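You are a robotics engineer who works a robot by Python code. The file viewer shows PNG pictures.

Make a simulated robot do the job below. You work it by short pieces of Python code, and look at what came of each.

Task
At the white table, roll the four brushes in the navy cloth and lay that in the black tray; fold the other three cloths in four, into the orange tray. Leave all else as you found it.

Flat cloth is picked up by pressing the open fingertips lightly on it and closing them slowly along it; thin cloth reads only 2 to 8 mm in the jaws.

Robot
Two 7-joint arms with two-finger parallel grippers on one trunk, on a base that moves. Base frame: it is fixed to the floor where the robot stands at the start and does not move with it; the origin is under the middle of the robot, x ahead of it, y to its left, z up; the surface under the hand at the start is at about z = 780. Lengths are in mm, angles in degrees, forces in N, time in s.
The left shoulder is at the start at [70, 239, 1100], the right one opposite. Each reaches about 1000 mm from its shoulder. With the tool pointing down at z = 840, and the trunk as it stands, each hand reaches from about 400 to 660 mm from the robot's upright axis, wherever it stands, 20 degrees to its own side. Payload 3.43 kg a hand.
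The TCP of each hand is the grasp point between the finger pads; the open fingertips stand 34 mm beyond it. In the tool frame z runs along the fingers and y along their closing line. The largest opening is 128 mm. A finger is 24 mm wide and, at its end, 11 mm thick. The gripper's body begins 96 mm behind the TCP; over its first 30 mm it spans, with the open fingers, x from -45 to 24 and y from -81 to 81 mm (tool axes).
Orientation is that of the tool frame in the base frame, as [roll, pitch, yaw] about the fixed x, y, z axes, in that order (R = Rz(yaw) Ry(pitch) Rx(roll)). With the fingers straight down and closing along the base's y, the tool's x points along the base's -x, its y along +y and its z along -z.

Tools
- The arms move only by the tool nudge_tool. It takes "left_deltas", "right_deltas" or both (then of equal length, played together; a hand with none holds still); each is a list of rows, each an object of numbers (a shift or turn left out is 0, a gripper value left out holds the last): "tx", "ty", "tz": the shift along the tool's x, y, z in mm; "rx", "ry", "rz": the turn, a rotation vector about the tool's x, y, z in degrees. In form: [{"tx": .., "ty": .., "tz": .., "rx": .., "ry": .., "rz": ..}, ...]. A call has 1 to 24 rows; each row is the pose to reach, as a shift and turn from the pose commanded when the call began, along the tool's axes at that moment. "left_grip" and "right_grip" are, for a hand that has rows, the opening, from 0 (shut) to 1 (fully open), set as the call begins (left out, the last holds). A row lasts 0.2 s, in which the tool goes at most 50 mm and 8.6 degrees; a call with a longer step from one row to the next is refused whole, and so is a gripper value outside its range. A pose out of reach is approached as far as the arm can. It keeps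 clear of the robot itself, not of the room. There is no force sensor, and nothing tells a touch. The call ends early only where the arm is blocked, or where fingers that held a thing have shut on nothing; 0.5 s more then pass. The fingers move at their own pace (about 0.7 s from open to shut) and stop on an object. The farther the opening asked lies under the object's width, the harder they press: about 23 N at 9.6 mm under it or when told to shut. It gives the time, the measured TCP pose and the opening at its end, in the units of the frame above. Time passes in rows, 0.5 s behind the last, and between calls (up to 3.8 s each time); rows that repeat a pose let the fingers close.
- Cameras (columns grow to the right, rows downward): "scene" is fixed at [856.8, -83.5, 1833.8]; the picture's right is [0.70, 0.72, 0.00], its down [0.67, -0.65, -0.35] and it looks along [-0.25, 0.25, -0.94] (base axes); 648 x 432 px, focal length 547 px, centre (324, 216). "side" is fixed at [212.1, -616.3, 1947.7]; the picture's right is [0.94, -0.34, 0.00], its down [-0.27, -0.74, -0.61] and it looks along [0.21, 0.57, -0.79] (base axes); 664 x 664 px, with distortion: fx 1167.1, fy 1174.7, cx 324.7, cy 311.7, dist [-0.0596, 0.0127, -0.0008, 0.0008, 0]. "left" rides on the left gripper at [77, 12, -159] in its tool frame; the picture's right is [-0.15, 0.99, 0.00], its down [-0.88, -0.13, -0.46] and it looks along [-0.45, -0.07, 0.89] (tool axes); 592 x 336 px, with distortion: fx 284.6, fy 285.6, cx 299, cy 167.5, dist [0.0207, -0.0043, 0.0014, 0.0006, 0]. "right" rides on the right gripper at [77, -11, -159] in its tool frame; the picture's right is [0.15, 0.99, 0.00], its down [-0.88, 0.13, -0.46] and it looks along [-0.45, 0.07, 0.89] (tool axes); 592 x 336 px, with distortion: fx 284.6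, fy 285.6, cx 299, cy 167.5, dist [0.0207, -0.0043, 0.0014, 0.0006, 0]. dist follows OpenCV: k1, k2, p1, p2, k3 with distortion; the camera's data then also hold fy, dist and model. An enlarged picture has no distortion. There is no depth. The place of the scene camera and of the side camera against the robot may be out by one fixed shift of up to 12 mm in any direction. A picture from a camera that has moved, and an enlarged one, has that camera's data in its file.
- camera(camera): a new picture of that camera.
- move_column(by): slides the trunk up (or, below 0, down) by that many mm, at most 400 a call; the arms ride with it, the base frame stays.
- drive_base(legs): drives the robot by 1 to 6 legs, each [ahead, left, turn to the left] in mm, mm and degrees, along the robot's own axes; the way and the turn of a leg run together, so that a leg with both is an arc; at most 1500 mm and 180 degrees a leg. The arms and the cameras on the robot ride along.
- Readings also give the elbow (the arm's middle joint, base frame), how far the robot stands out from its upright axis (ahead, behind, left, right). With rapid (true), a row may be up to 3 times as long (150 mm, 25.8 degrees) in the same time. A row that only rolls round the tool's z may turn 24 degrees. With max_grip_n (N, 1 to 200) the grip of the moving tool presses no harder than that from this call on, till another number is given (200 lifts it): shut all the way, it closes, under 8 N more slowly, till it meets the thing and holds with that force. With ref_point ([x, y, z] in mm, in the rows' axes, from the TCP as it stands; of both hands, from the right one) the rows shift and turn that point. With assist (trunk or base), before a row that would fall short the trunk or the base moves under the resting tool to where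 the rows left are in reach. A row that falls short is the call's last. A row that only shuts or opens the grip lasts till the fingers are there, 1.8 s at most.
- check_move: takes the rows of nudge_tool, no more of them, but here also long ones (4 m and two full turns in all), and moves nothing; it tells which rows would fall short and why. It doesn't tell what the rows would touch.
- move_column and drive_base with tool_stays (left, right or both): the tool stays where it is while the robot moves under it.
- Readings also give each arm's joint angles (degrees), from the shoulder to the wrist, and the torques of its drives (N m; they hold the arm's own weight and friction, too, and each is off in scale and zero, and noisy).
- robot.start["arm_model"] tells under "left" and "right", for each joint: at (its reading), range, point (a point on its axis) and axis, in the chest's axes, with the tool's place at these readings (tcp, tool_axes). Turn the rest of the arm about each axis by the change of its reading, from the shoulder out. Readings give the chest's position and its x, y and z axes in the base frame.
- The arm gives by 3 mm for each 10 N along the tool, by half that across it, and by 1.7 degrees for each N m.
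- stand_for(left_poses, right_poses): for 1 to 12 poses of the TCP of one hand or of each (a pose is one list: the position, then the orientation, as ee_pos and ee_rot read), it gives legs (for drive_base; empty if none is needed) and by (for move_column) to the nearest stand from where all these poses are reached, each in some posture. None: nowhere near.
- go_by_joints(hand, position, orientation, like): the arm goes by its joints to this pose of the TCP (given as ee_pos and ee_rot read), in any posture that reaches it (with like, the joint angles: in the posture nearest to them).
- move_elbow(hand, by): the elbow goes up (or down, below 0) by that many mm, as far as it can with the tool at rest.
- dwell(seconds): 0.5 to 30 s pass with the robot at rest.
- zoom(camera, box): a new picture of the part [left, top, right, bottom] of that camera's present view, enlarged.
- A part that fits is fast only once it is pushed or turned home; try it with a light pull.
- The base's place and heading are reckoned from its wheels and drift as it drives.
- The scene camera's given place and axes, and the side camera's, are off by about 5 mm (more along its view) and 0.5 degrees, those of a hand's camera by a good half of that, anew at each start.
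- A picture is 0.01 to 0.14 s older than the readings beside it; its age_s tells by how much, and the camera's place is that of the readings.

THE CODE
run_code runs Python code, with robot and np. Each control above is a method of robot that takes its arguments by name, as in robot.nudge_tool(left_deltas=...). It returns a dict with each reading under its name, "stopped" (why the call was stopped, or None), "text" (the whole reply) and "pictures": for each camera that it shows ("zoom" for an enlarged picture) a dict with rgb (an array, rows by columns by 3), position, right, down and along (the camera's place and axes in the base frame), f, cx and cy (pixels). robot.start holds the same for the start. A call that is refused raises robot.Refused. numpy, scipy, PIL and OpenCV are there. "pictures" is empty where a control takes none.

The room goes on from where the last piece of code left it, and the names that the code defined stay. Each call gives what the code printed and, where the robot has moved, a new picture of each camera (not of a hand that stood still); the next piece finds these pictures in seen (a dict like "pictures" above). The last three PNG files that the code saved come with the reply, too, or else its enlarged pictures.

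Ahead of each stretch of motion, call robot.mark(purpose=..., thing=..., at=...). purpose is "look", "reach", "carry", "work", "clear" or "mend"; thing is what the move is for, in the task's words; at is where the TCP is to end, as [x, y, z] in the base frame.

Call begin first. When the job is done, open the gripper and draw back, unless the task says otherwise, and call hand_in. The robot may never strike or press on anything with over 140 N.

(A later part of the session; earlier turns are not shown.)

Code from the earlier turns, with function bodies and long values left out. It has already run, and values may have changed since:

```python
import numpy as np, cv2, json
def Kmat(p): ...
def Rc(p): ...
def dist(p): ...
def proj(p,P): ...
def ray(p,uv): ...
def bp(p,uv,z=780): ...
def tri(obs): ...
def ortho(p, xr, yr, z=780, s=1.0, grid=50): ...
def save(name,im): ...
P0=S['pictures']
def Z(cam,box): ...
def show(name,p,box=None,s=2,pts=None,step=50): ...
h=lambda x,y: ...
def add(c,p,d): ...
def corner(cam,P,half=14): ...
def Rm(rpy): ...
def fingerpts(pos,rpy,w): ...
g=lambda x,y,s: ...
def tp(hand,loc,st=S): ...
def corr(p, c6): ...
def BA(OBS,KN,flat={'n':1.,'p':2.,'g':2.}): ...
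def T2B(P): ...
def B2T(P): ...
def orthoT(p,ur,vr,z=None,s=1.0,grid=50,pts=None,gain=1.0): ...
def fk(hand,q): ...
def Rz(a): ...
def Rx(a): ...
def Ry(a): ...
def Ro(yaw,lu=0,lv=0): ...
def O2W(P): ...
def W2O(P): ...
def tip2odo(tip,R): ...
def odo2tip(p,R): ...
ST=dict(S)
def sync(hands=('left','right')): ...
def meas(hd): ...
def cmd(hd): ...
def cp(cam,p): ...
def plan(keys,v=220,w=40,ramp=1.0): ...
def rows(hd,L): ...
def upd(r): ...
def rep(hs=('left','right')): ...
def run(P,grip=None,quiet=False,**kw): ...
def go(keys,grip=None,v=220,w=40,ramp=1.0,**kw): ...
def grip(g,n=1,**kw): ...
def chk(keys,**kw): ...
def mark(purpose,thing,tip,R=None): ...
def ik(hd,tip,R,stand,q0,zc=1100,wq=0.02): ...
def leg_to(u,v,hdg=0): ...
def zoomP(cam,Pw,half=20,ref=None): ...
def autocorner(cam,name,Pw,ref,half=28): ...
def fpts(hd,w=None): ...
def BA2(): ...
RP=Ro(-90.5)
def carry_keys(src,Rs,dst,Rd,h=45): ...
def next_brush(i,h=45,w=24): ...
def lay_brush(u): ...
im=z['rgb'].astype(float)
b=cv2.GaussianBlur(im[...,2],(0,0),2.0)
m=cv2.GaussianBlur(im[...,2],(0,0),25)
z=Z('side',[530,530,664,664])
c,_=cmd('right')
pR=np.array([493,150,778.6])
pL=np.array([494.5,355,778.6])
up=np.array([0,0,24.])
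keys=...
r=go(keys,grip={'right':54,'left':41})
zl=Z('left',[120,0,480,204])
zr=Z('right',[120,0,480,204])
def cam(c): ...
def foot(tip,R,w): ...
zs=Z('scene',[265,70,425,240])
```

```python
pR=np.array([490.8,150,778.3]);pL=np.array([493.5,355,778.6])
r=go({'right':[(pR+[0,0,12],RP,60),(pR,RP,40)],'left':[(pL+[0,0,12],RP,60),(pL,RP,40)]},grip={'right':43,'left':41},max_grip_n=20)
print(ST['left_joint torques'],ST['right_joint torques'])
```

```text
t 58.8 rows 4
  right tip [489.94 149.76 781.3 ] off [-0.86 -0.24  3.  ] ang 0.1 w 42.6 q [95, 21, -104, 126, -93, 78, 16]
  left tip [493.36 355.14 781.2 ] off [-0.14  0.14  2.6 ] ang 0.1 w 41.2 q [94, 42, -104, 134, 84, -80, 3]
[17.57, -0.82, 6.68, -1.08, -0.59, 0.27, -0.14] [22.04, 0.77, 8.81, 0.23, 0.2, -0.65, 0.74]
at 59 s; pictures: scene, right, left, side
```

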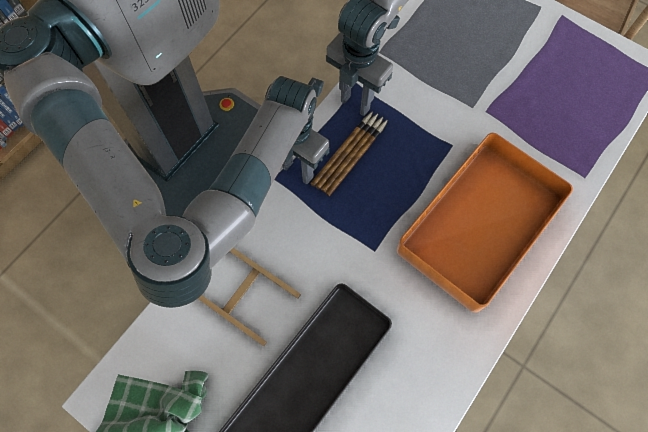

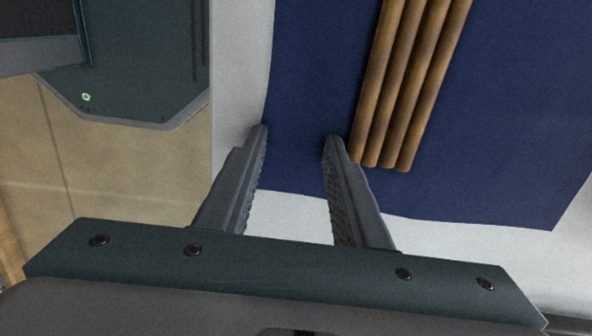

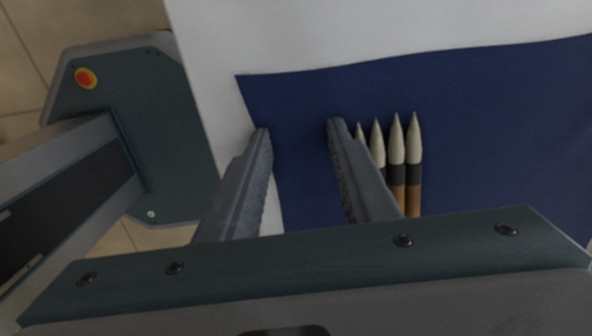

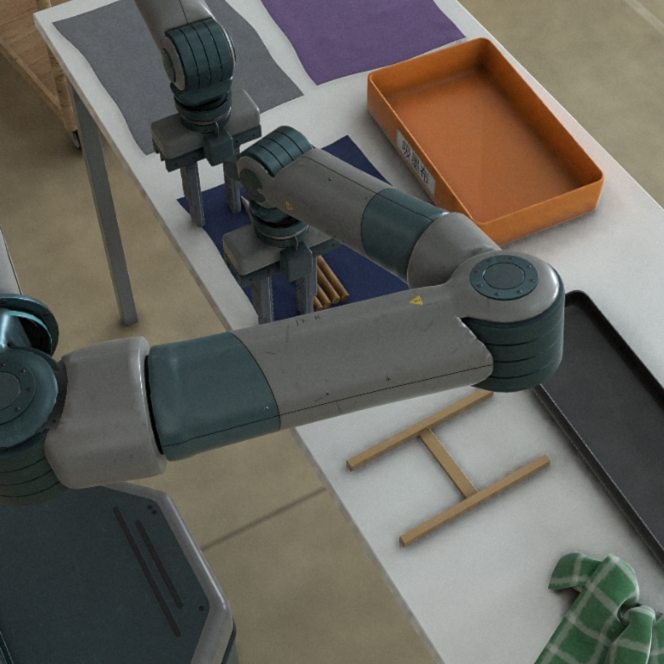

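```python
r=grip({'right':0,'left':0},max_grip_n=20)
def gam(im,g_=0.6): return (255*(im/255.)**g_).astype(np.uint8)
def hands(name='a.png',box=[170,20,430,250],g_=0.65):
    ims=[gam(Z(c,box)['rgb'],g_) for c in('left','right')];save(name,np.hstack(ims))
hands()
zs=Z('scene',[265,70,425,240]);show('b.png',gam(zs['rgb']),s=2,step=0)
```

```text
t 60.3 rows 1
  right tip [489.84 150.23 781.3 ] off [-0.96  0.23  3.  ] ang 0.1 w 2.0 q [95, 21, -103, 126, -93, 78, 15]
  left tip [493.39 354.45 781.2 ] off [-0.11 -0.55  2.6 ] ang 0.2 w 2.1 q [94, 42, -104, 134, 84, -80, 2]
at 60 s; pictures: scene, right, left, side, a.png, b.png
```

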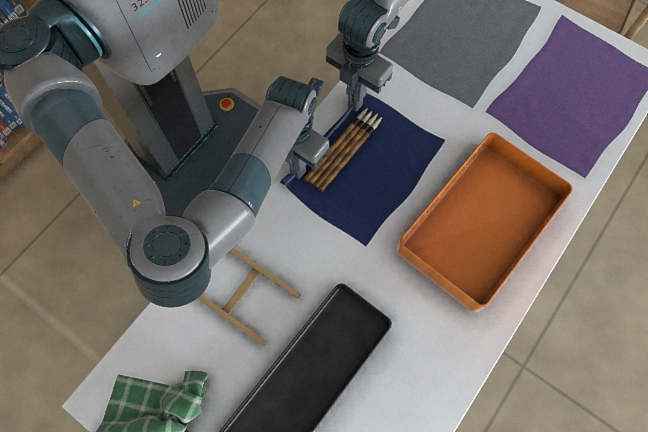

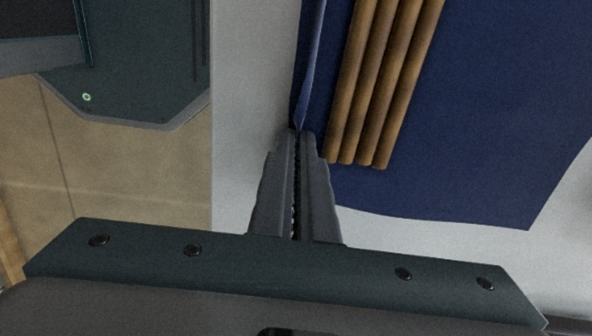

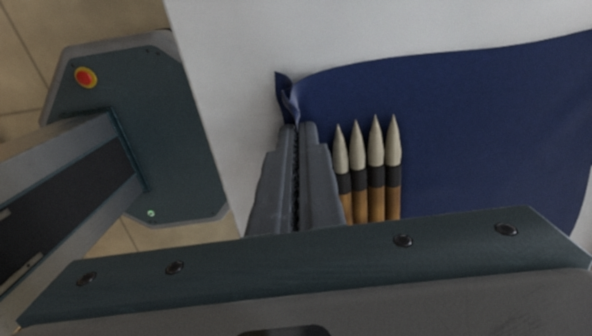

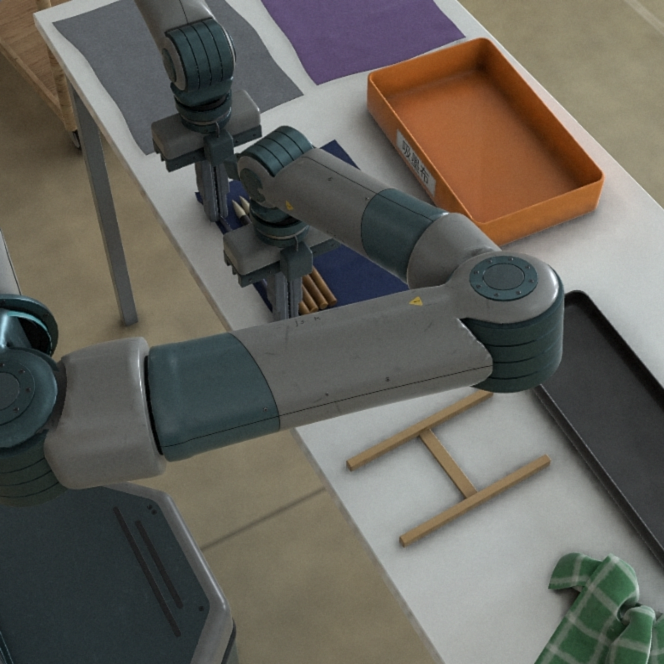

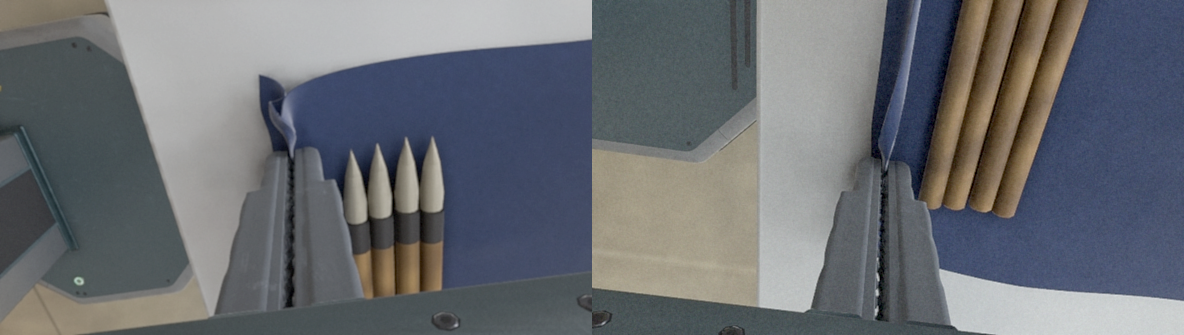

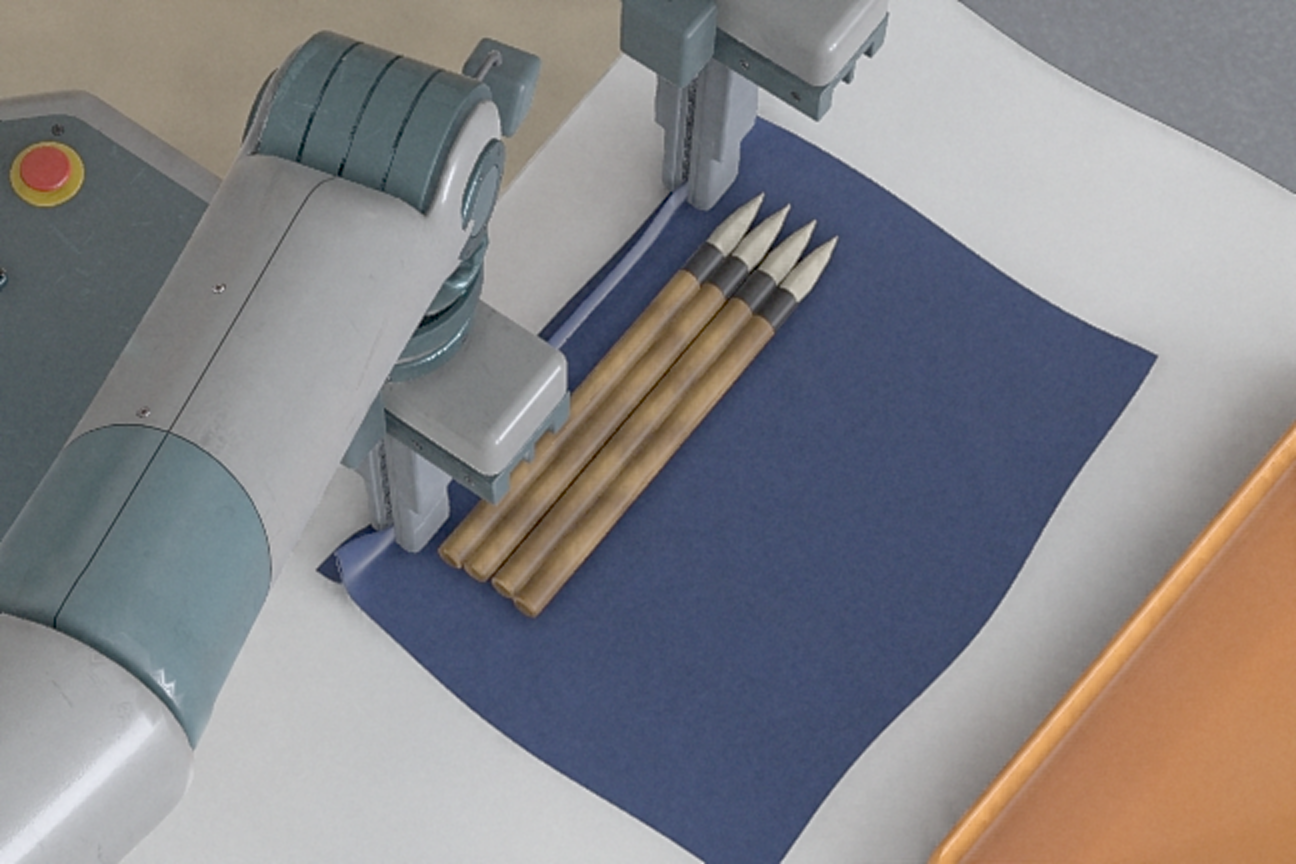

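```python
def both(fn): return {'right':fn(pR,'right'),'left':fn(pL,'left')}
def ks(p,hd):
    u0=p[0];v=p[1]
    return [((u0+1,v,793),RP,60),((u0+14,v,806),RP,80),((u0+42,v,806),RP,80),((555+(u0-492)*0.5,v,799),RP,60)]
mark('work','navy cloth',(555,150,799),RP)
r=go(both(ks),v=80)
hands(box=[150,20,450,250])
zs=Z('scene',[265,70,425,240]);show('b.png',gam(zs['rgb']),s=2,step=0)
```

```text
t 63.2 rows 8
  right tip [553.26 149.65 800.  ] off [-1.14 -0.35  1.  ] ang 0.2 w 2.0 q [96, 22, -102, 116, -89, 79, 4]
  left tip [554.95 354.5  799.9 ] off [-0.8 -0.5  0.9] ang 0.2 w 2.0 q [95, 41, -102, 124, 89, -81, -7]
at 63 s; pictures: scene, right, left, side, a.png, b.png
```

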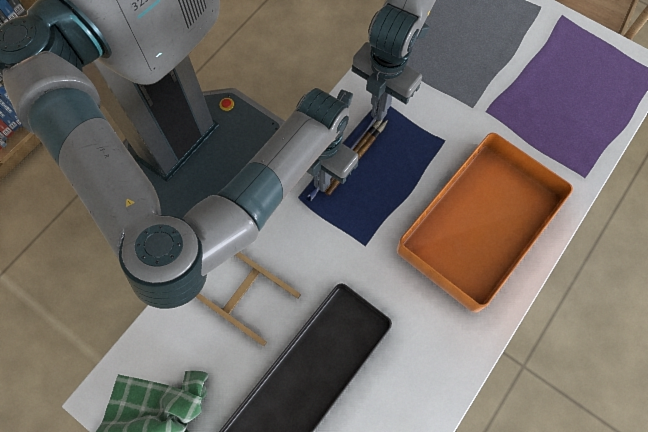

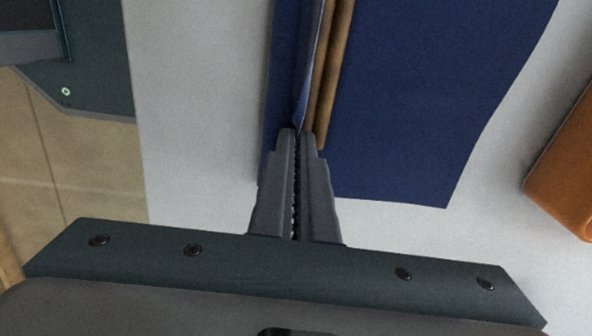

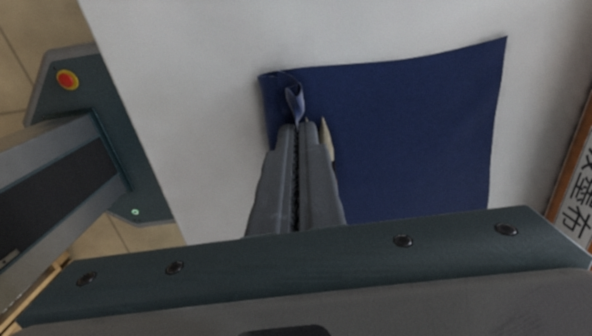

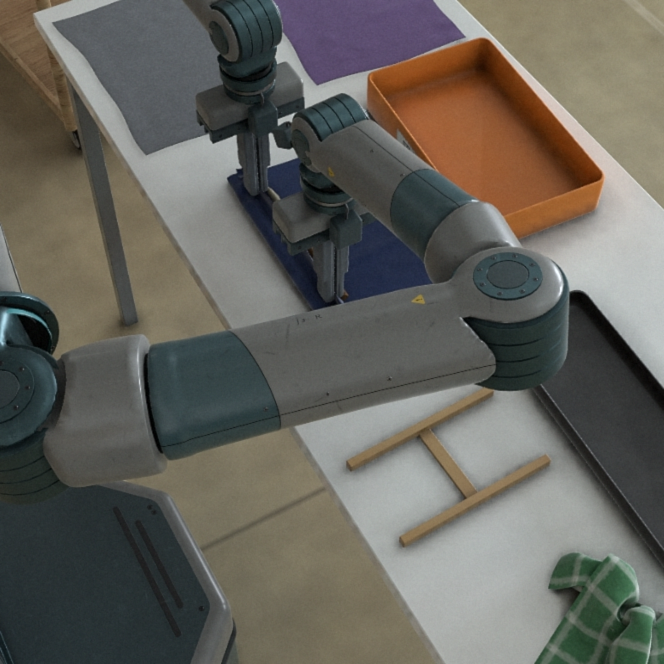

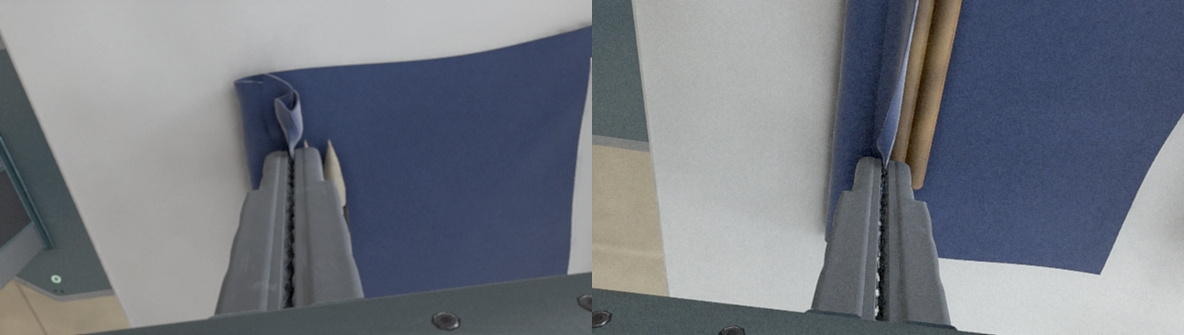

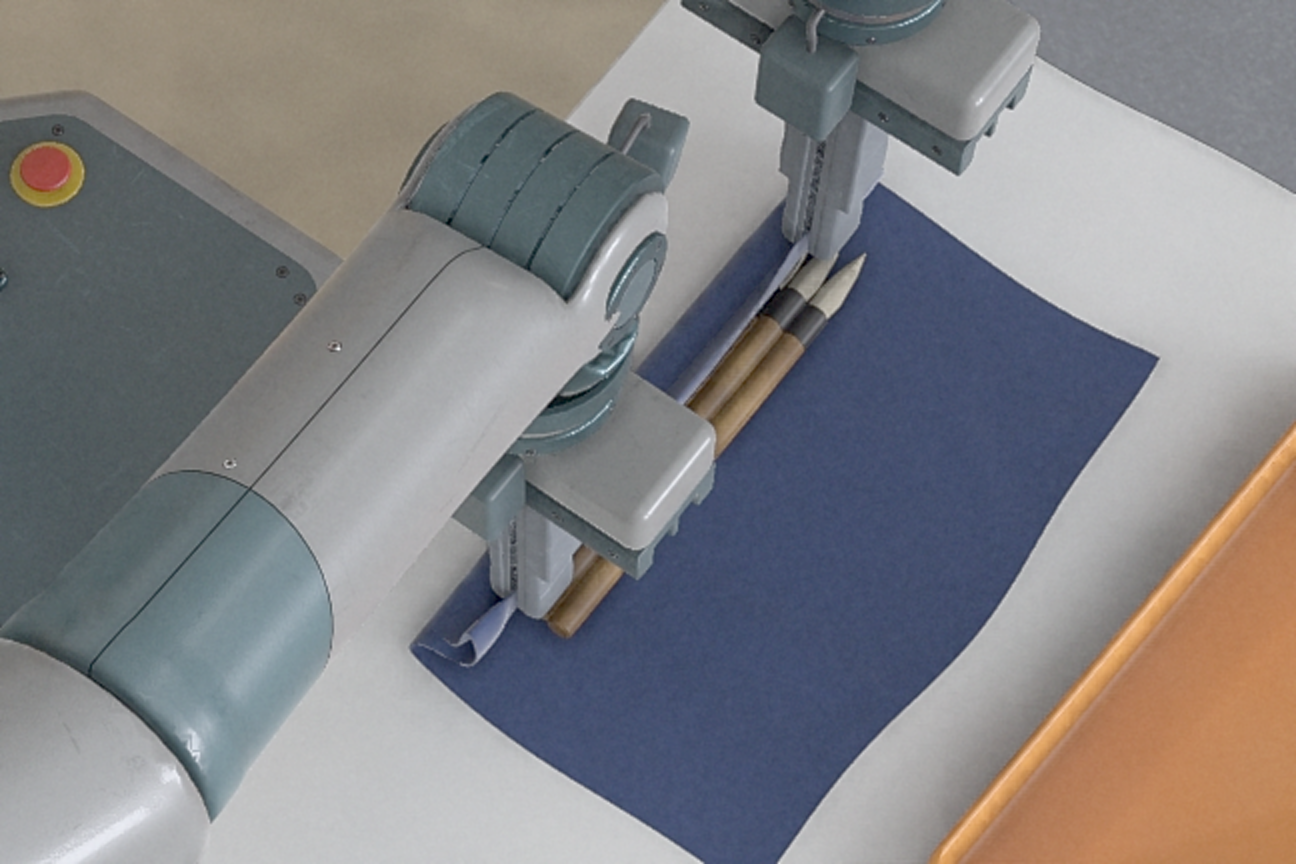

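```python
z0=Z('scene',[305,135,350,165]) if False else Z('scene',[285,172,345,212])
r=grip({'right':22,'left':22})
z1=Z('scene',[285,172,345,212])
save('a.png',np.hstack([gam(z0['rgb']),gam(z1['rgb'])]))
hands('b.png',box=[220,30,380,160])
```

```text
t 63.9 rows 1
  right tip [553.37 149.38 800.2 ] off [-1.03 -0.62  1.2 ] ang 0.1 w 22.0 q [96, 22, -102, 116, -90, 79, 4]
  left tip [554.47 355.08 800.1 ] off [-1.28  0.08  1.1 ] ang 0.3 w 22.0 q [96, 41, -102, 124, 89, -81, -7]
at 64 s; pictures: scene, right, left, side, a.png, b.png
```

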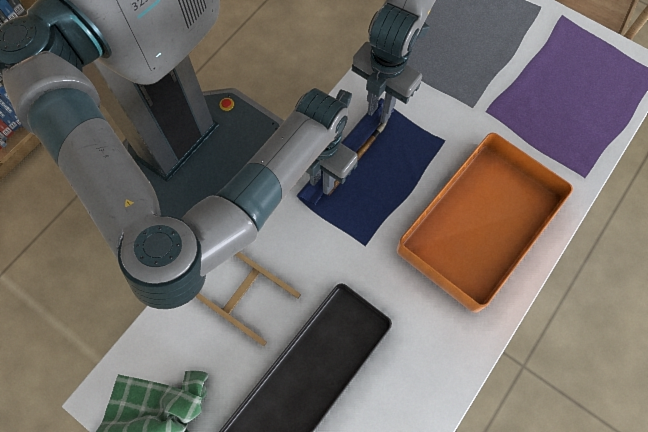

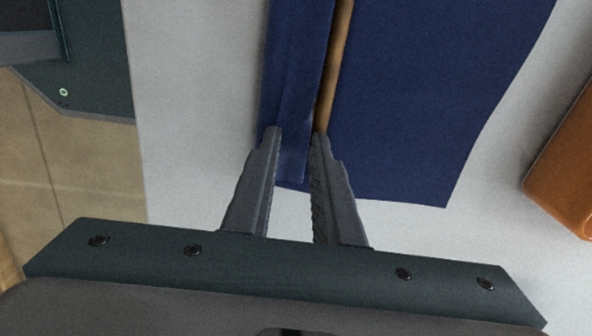

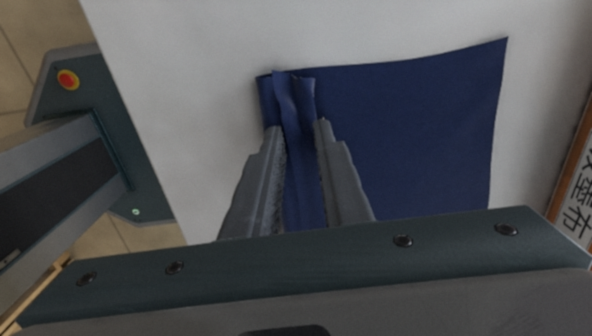

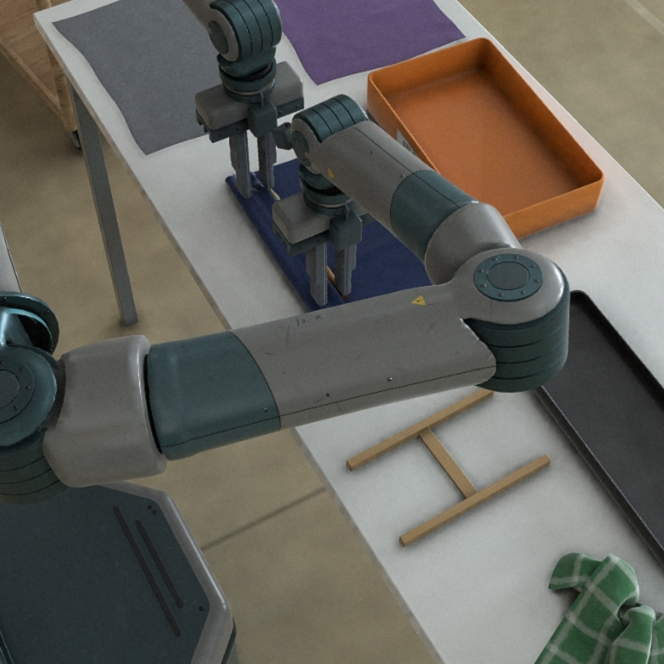

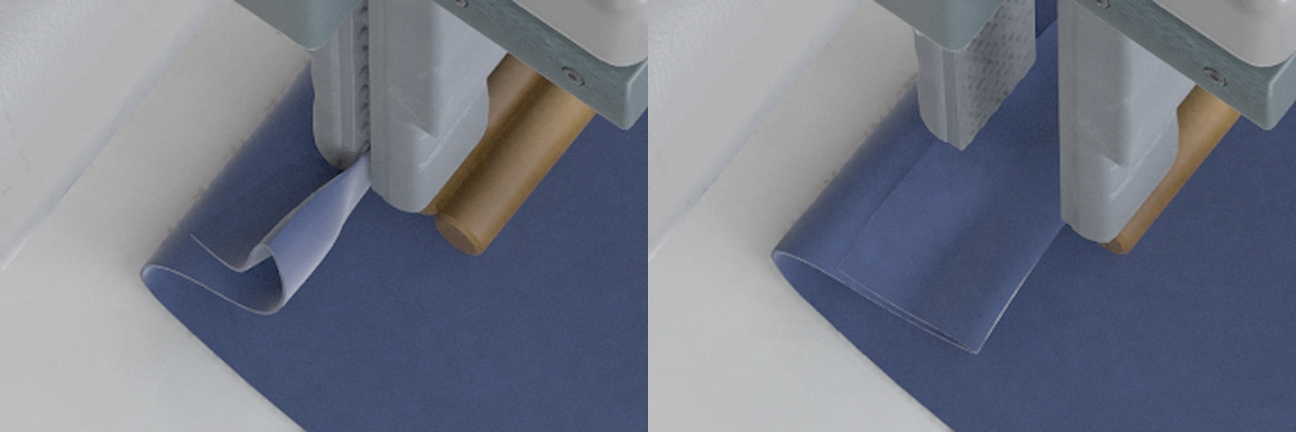

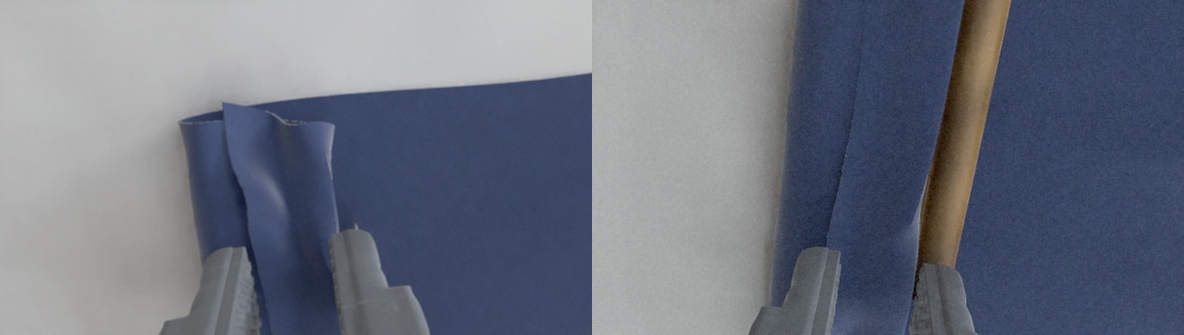

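```python
zs=Z('scene',[280,90,420,230]);zr=Z('right',[150,0,450,230]);zl=Z('left',[150,20,450,250])
save('a.png',orthoT(cp('scene',zs),(490,730),(80,420),z=794,s=3.5,gain=1.7,grid=25))
save('b.png',np.hstack([orthoT(cp('left',zl),(490,630),(290,430),z=795,s=4,gain=1.6,grid=25),orthoT(cp('right',zr),(490,630),(90,240),z=795,s=4,gain=1.6,grid=25)]))
```

```text
at 64 s; pictures: a.png, b.png
```

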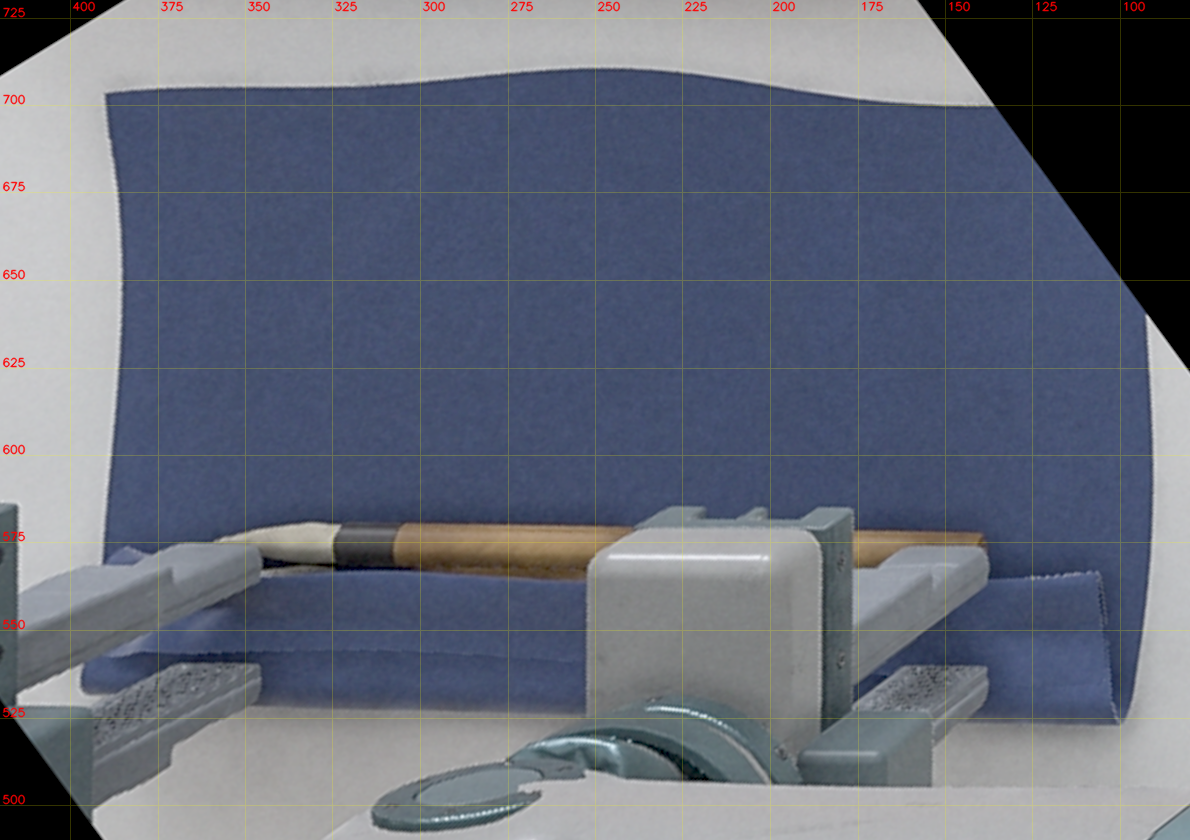

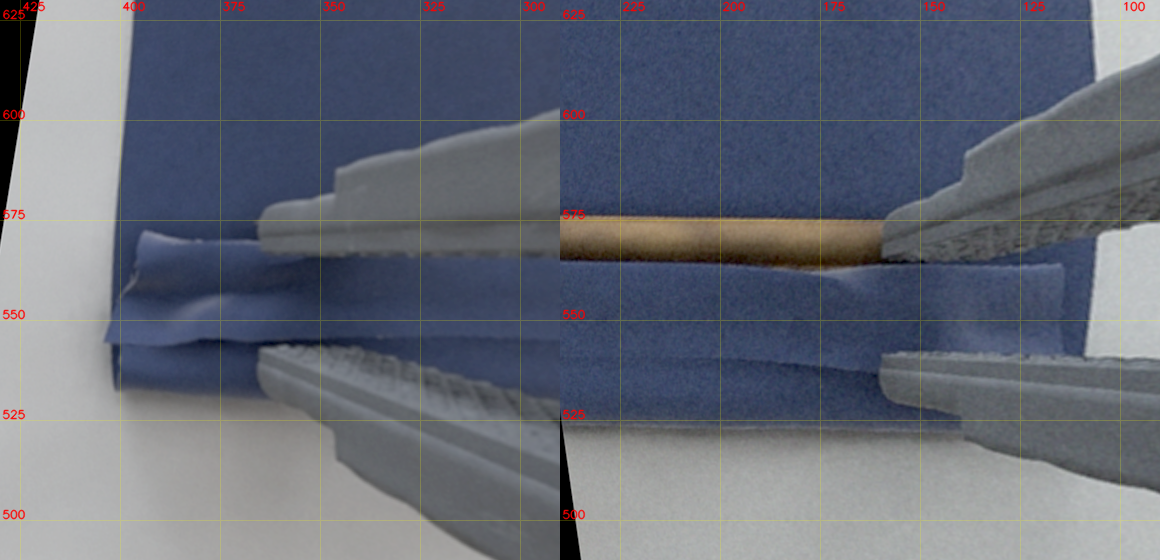

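```python
cr,_=cmd('right');cl,_=cmd('left')
RR=Ro(-1)
st=np.array([527,238,793.3])
mark('clear','navy cloth',cr+[0,0,16],RP)
go({'right':[(cr+[0,0,16],RP,100)],'left':[(cl+[0,0,16],RP,100)]},quiet=True)
keys={'right':[((540,195,826),Ro(-50)),(st+[0,0,20],Ro(-6)),(st+[0,0,8],RR,60),(st,RR,40)],
      'left':[((585,425,838),RP),((612,475,850),RP),((615,479,850),RP),((616,480,850),RP)]}
mark('reach','navy cloth roll',st,RR)
r=go(keys,grip={'right':128,'left':70})
zs=Z('scene',[280,90,420,230]);show('a.png',gam(zs['rgb']),s=2,step=0)
```

```text
t 68.0 rows 14
  right tip [526.37 238.7  794.4 ] off [-0.63  0.7   1.1 ] ang 0.2 w 127.7 q [94, 10, -100, 112, -90, 80, -78]
  left tip [614.9  480.04 850.  ] off [-1.1   0.04  0.  ] ang 0.1 w 69.8 q [100, 54, -100, 113, 94, -86, -31]
at 68 s; pictures: scene, right, left, side, a.png
```

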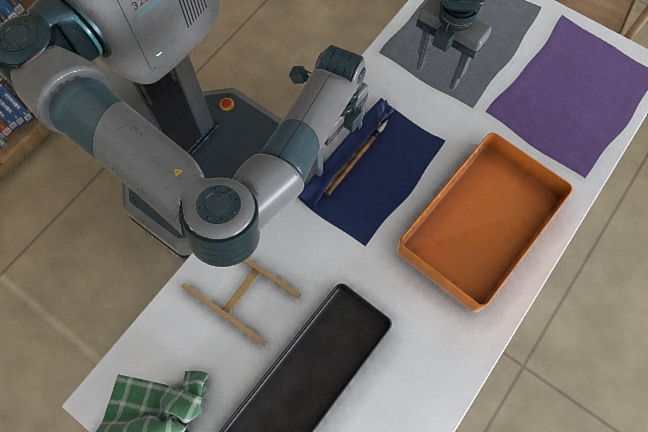

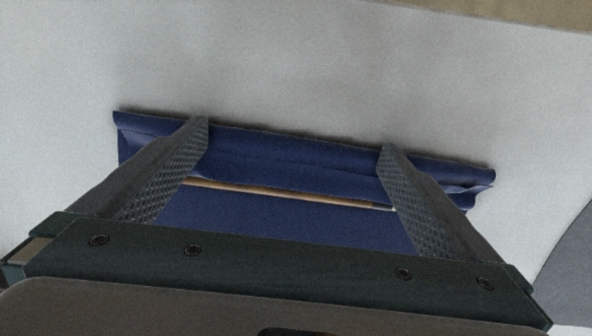

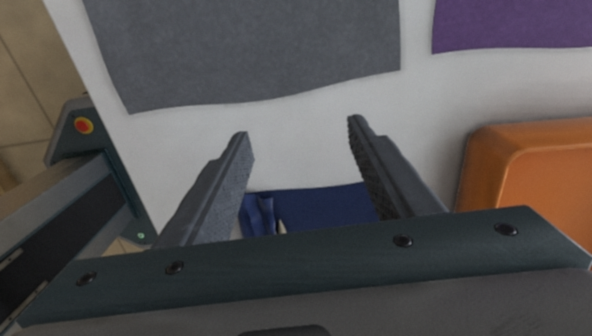

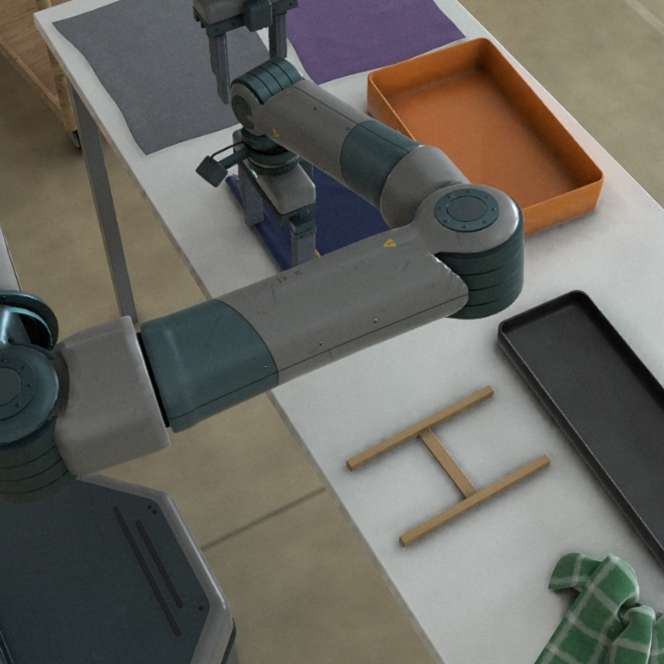

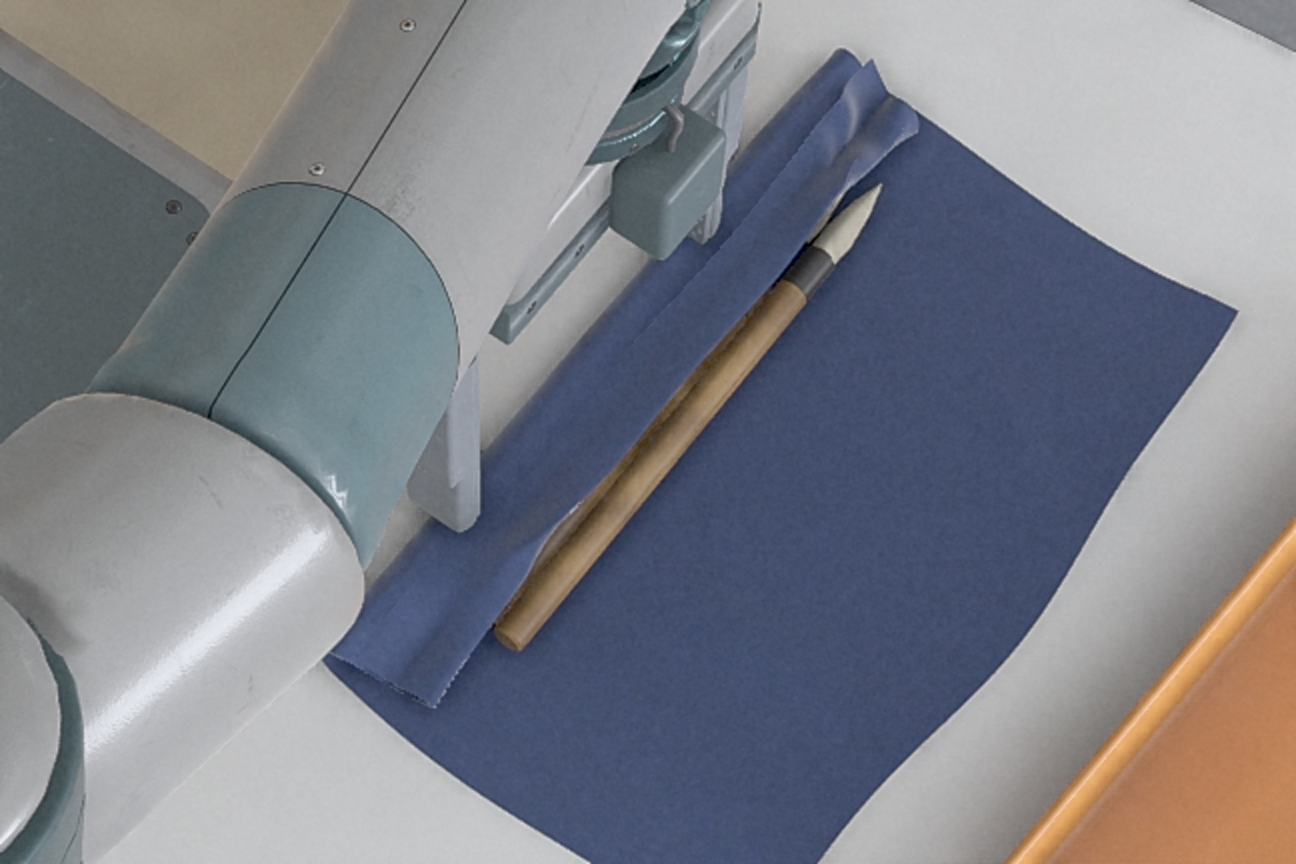

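```python
mark('work','navy cloth roll',(577,238,791.8),RR)
r=go({'right':[((527.5,238,791.8),RR,20),((577,238,791.8),RR,55)]})
zs=Z('scene',[280,90,420,230]);show('a.png',gam(zs['rgb']),s=2,step=0)
save('b.png',np.hstack([gam(Z('scene',[300,178,360,218])['rgb']),gam(Z('scene',[370,95,430,135])['rgb'])]))
```

```text
t 69.6 rows 6
  right tip [575.38 238.5  793.8 ] off [-1.62  0.5   2.  ] ang 0.2 w 127.8 q [93, 10, -99, 104, -89, 81, -86]
at 70 s; pictures: scene, right, side, a.png, b.png
```

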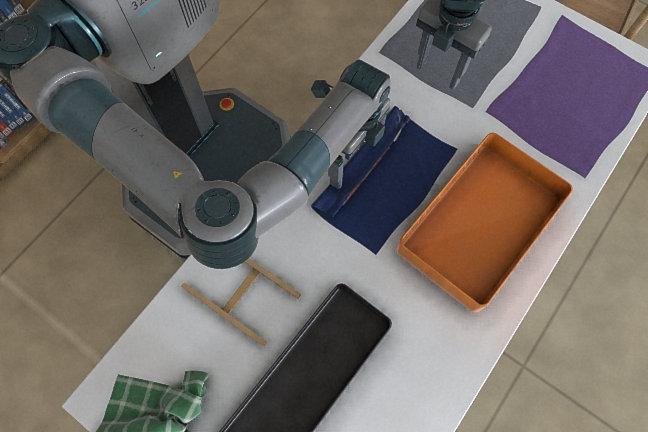

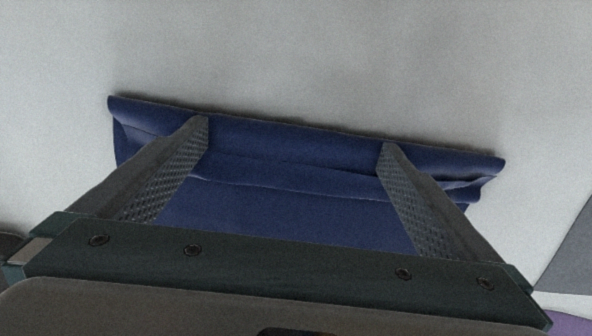

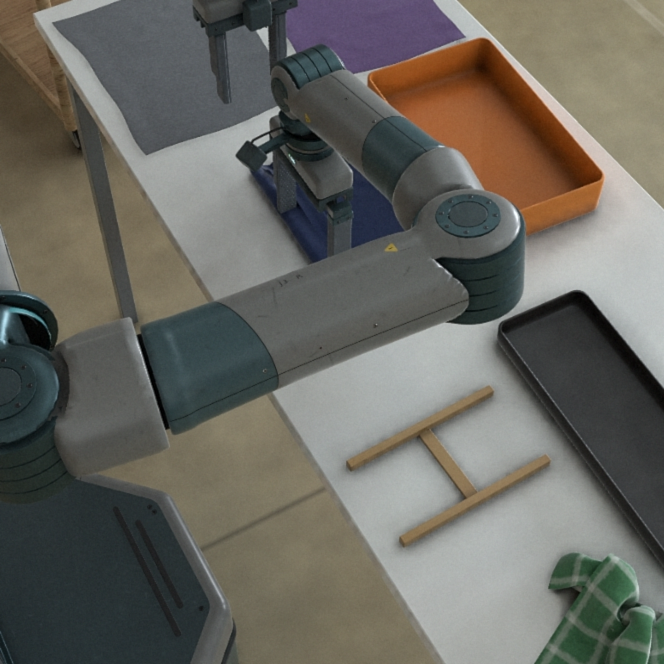

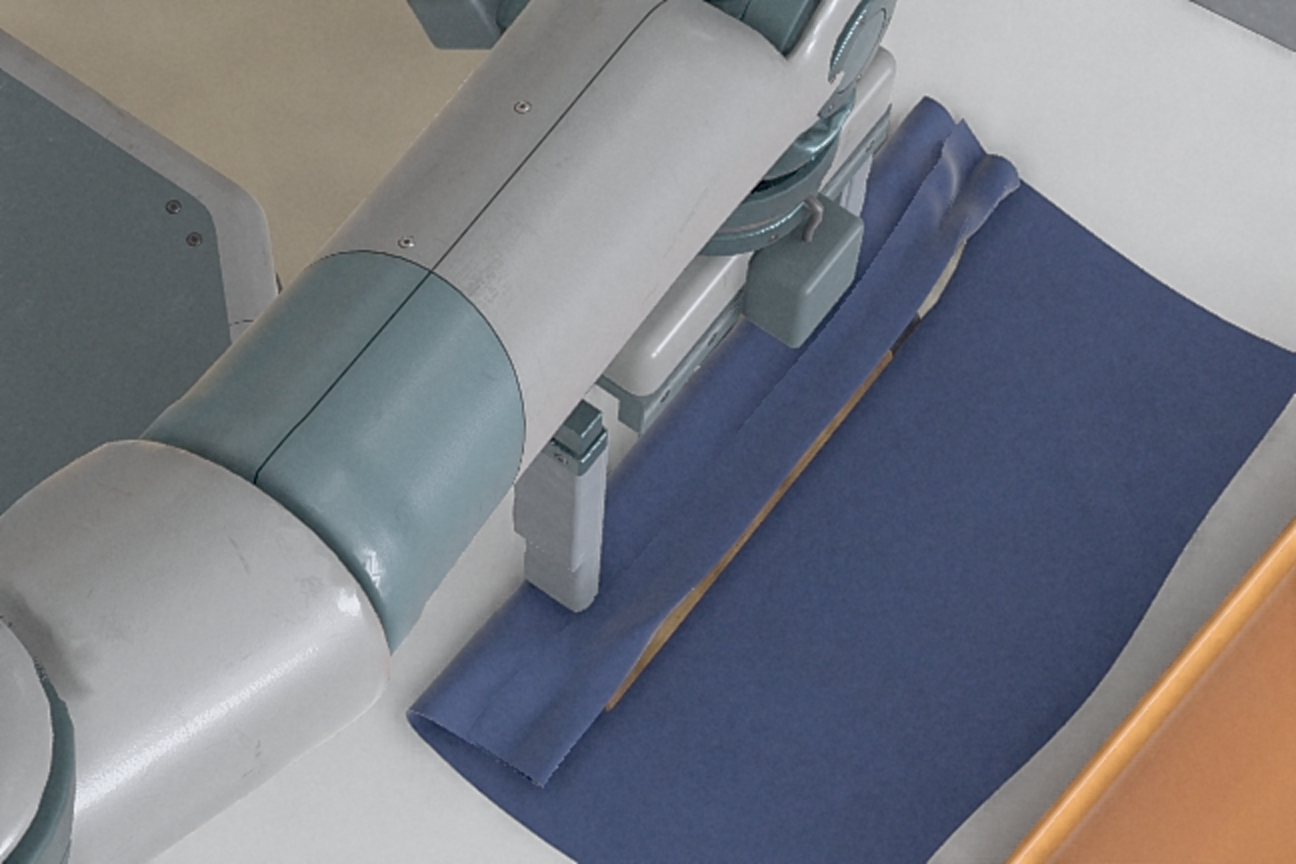

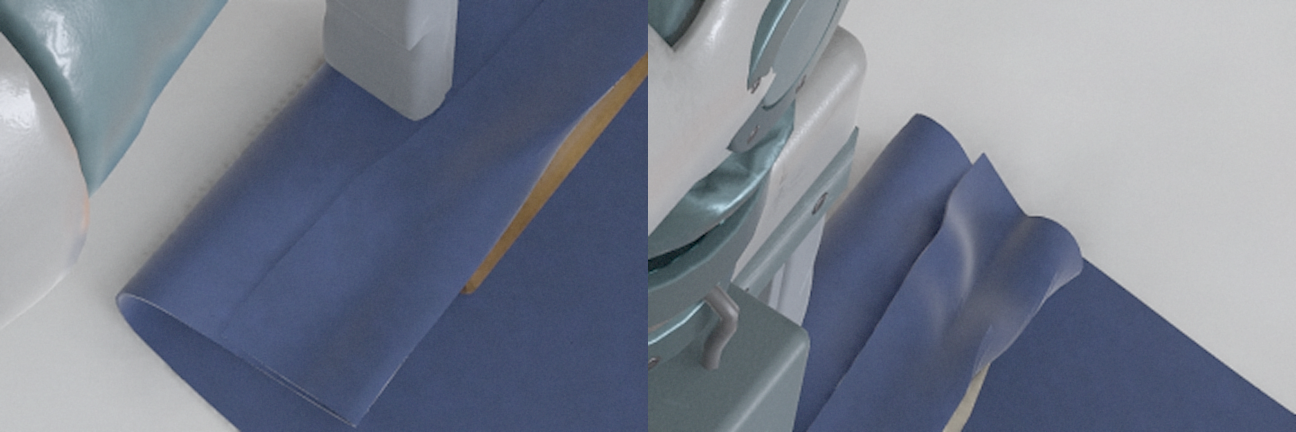

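```python
zs=Z('scene',[300,95,470,260]);zr=Z('right',[90,60,530,260])
save('a.png',orthoT(cp('scene',zs),(530,770),(80,420),z=794,s=3.5,gain=1.7,grid=25))
save('b.png',orthoT(cp('right',zr),(530,700),(80,420),z=794,s=3.5,gain=1.7,grid=25))
# orange tray rim by two cameras
for k,a,b in [('NR',(399,250),(477,222)),('NL',(492,133),(368,76)),('FL',(572,185),(482,38)),('FR',(478,312),(604,177))]:
    X,e=tri([(cp('scene',P0['scene']),a),(cp('side',P0['side']),b)]);print(k,B2T(X),e)
```

```text
NR [757.31 119.53 839.55] [8.73055607249456, 8.730556072494776]
NL [776.88 436.95 835.31] [0.04661360976965229, 0.046613609769659115]
FL [964.71 428.37 834.66] [0.8968640892067945, 0.8968640892072332]
FR [938.77 100.4  848.8 ] [5.844313012685934, 5.844313012686145]
at 70 s; pictures: a.png, b.png
```

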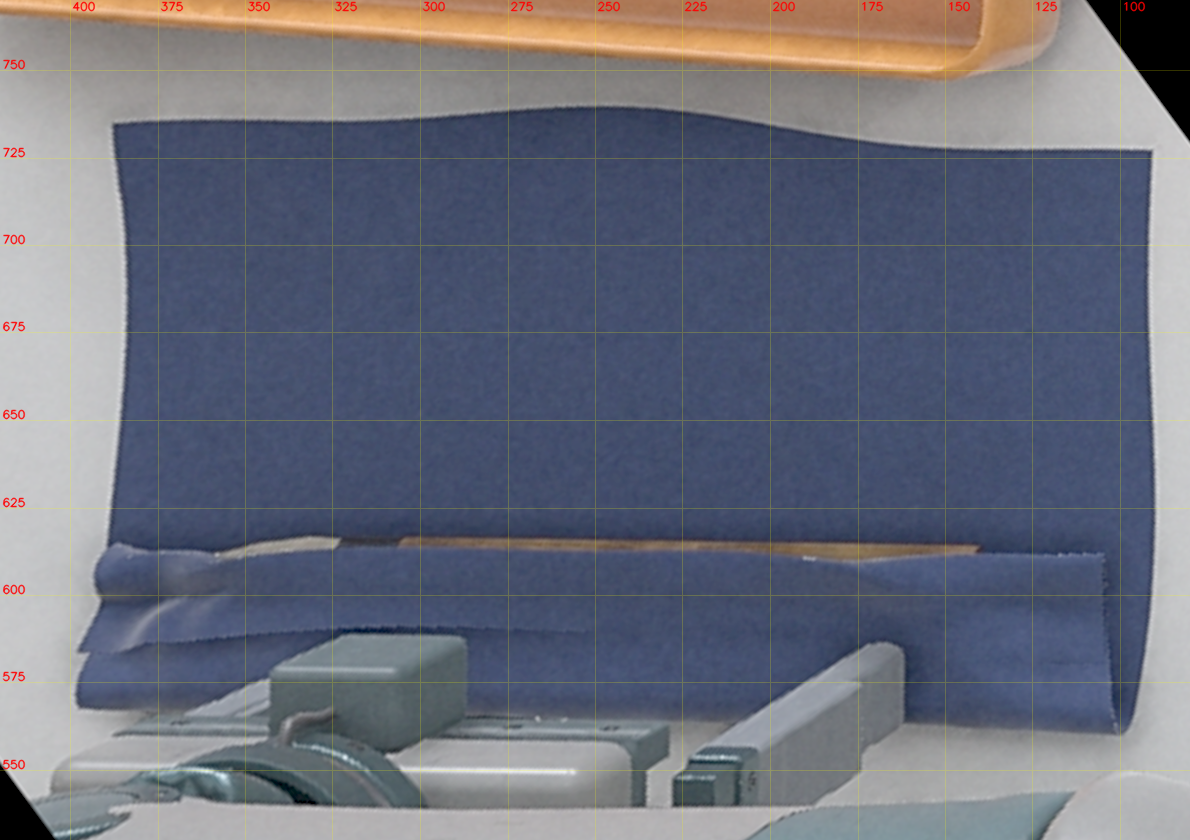

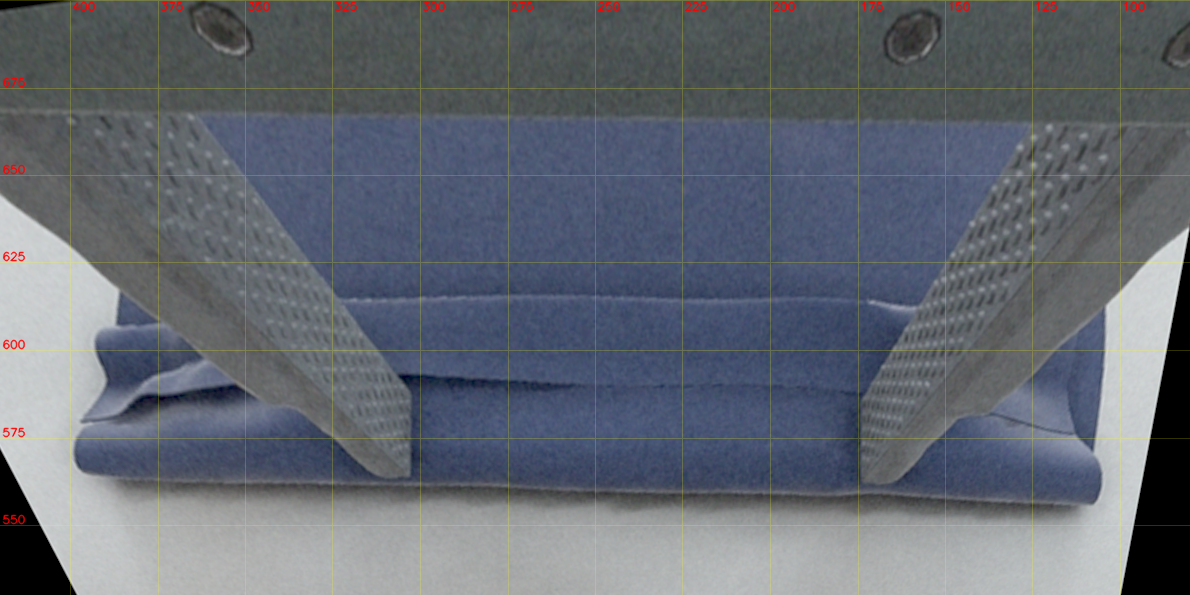

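```python
cr,_=cmd('right');cl,_=cmd('left')
RQ=Ro(-91.2)
hR=np.array([585.3,153,792.3]);hL=np.array([590.5,327,792.5])
mark('clear','navy cloth roll',cr+[0,0,16],RR)
go({'right':[(cr+[0,0,16],RR,100)]},quiet=True)
keys={'right':[((582,190,826),Ro(-45)),(hR+[0,2,22],Ro(-87)),(hR+[0,0,10],RQ,60),(hR,RQ,35)],
      'left':[((604,420,842),RP),(hL+[0,8,24],RQ),(hL+[0,0,10],RQ,60),(hL,RQ,35)]}
chk(keys)
mark('reach','navy cloth hem',hR,RQ)
r=go(keys,grip={'right':0,'left':0},max_grip_n=20)
hands('a.png',box=[220,50,380,180])
zs=Z('scene',[300,95,440,235]);show('b.png',gam(zs['rgb']),s=2,step=0)
```

```text
N 15 every row is in reach
t 74.3 rows 15
  right tip [585.05 152.72 794.3 ] off [-0.25 -0.28  2.  ] ang 0.1 w 0.0 q [96, 21, -103, 110, -89, 78, 0]
  left tip [589.44 326.66 794.1 ] off [-1.06 -0.34  1.6 ] ang 0.1 w 0.0 q [95, 35, -102, 116, 89, -80, -10]
at 74 s; pictures: scene, right, left, side, a.png, b.png
```

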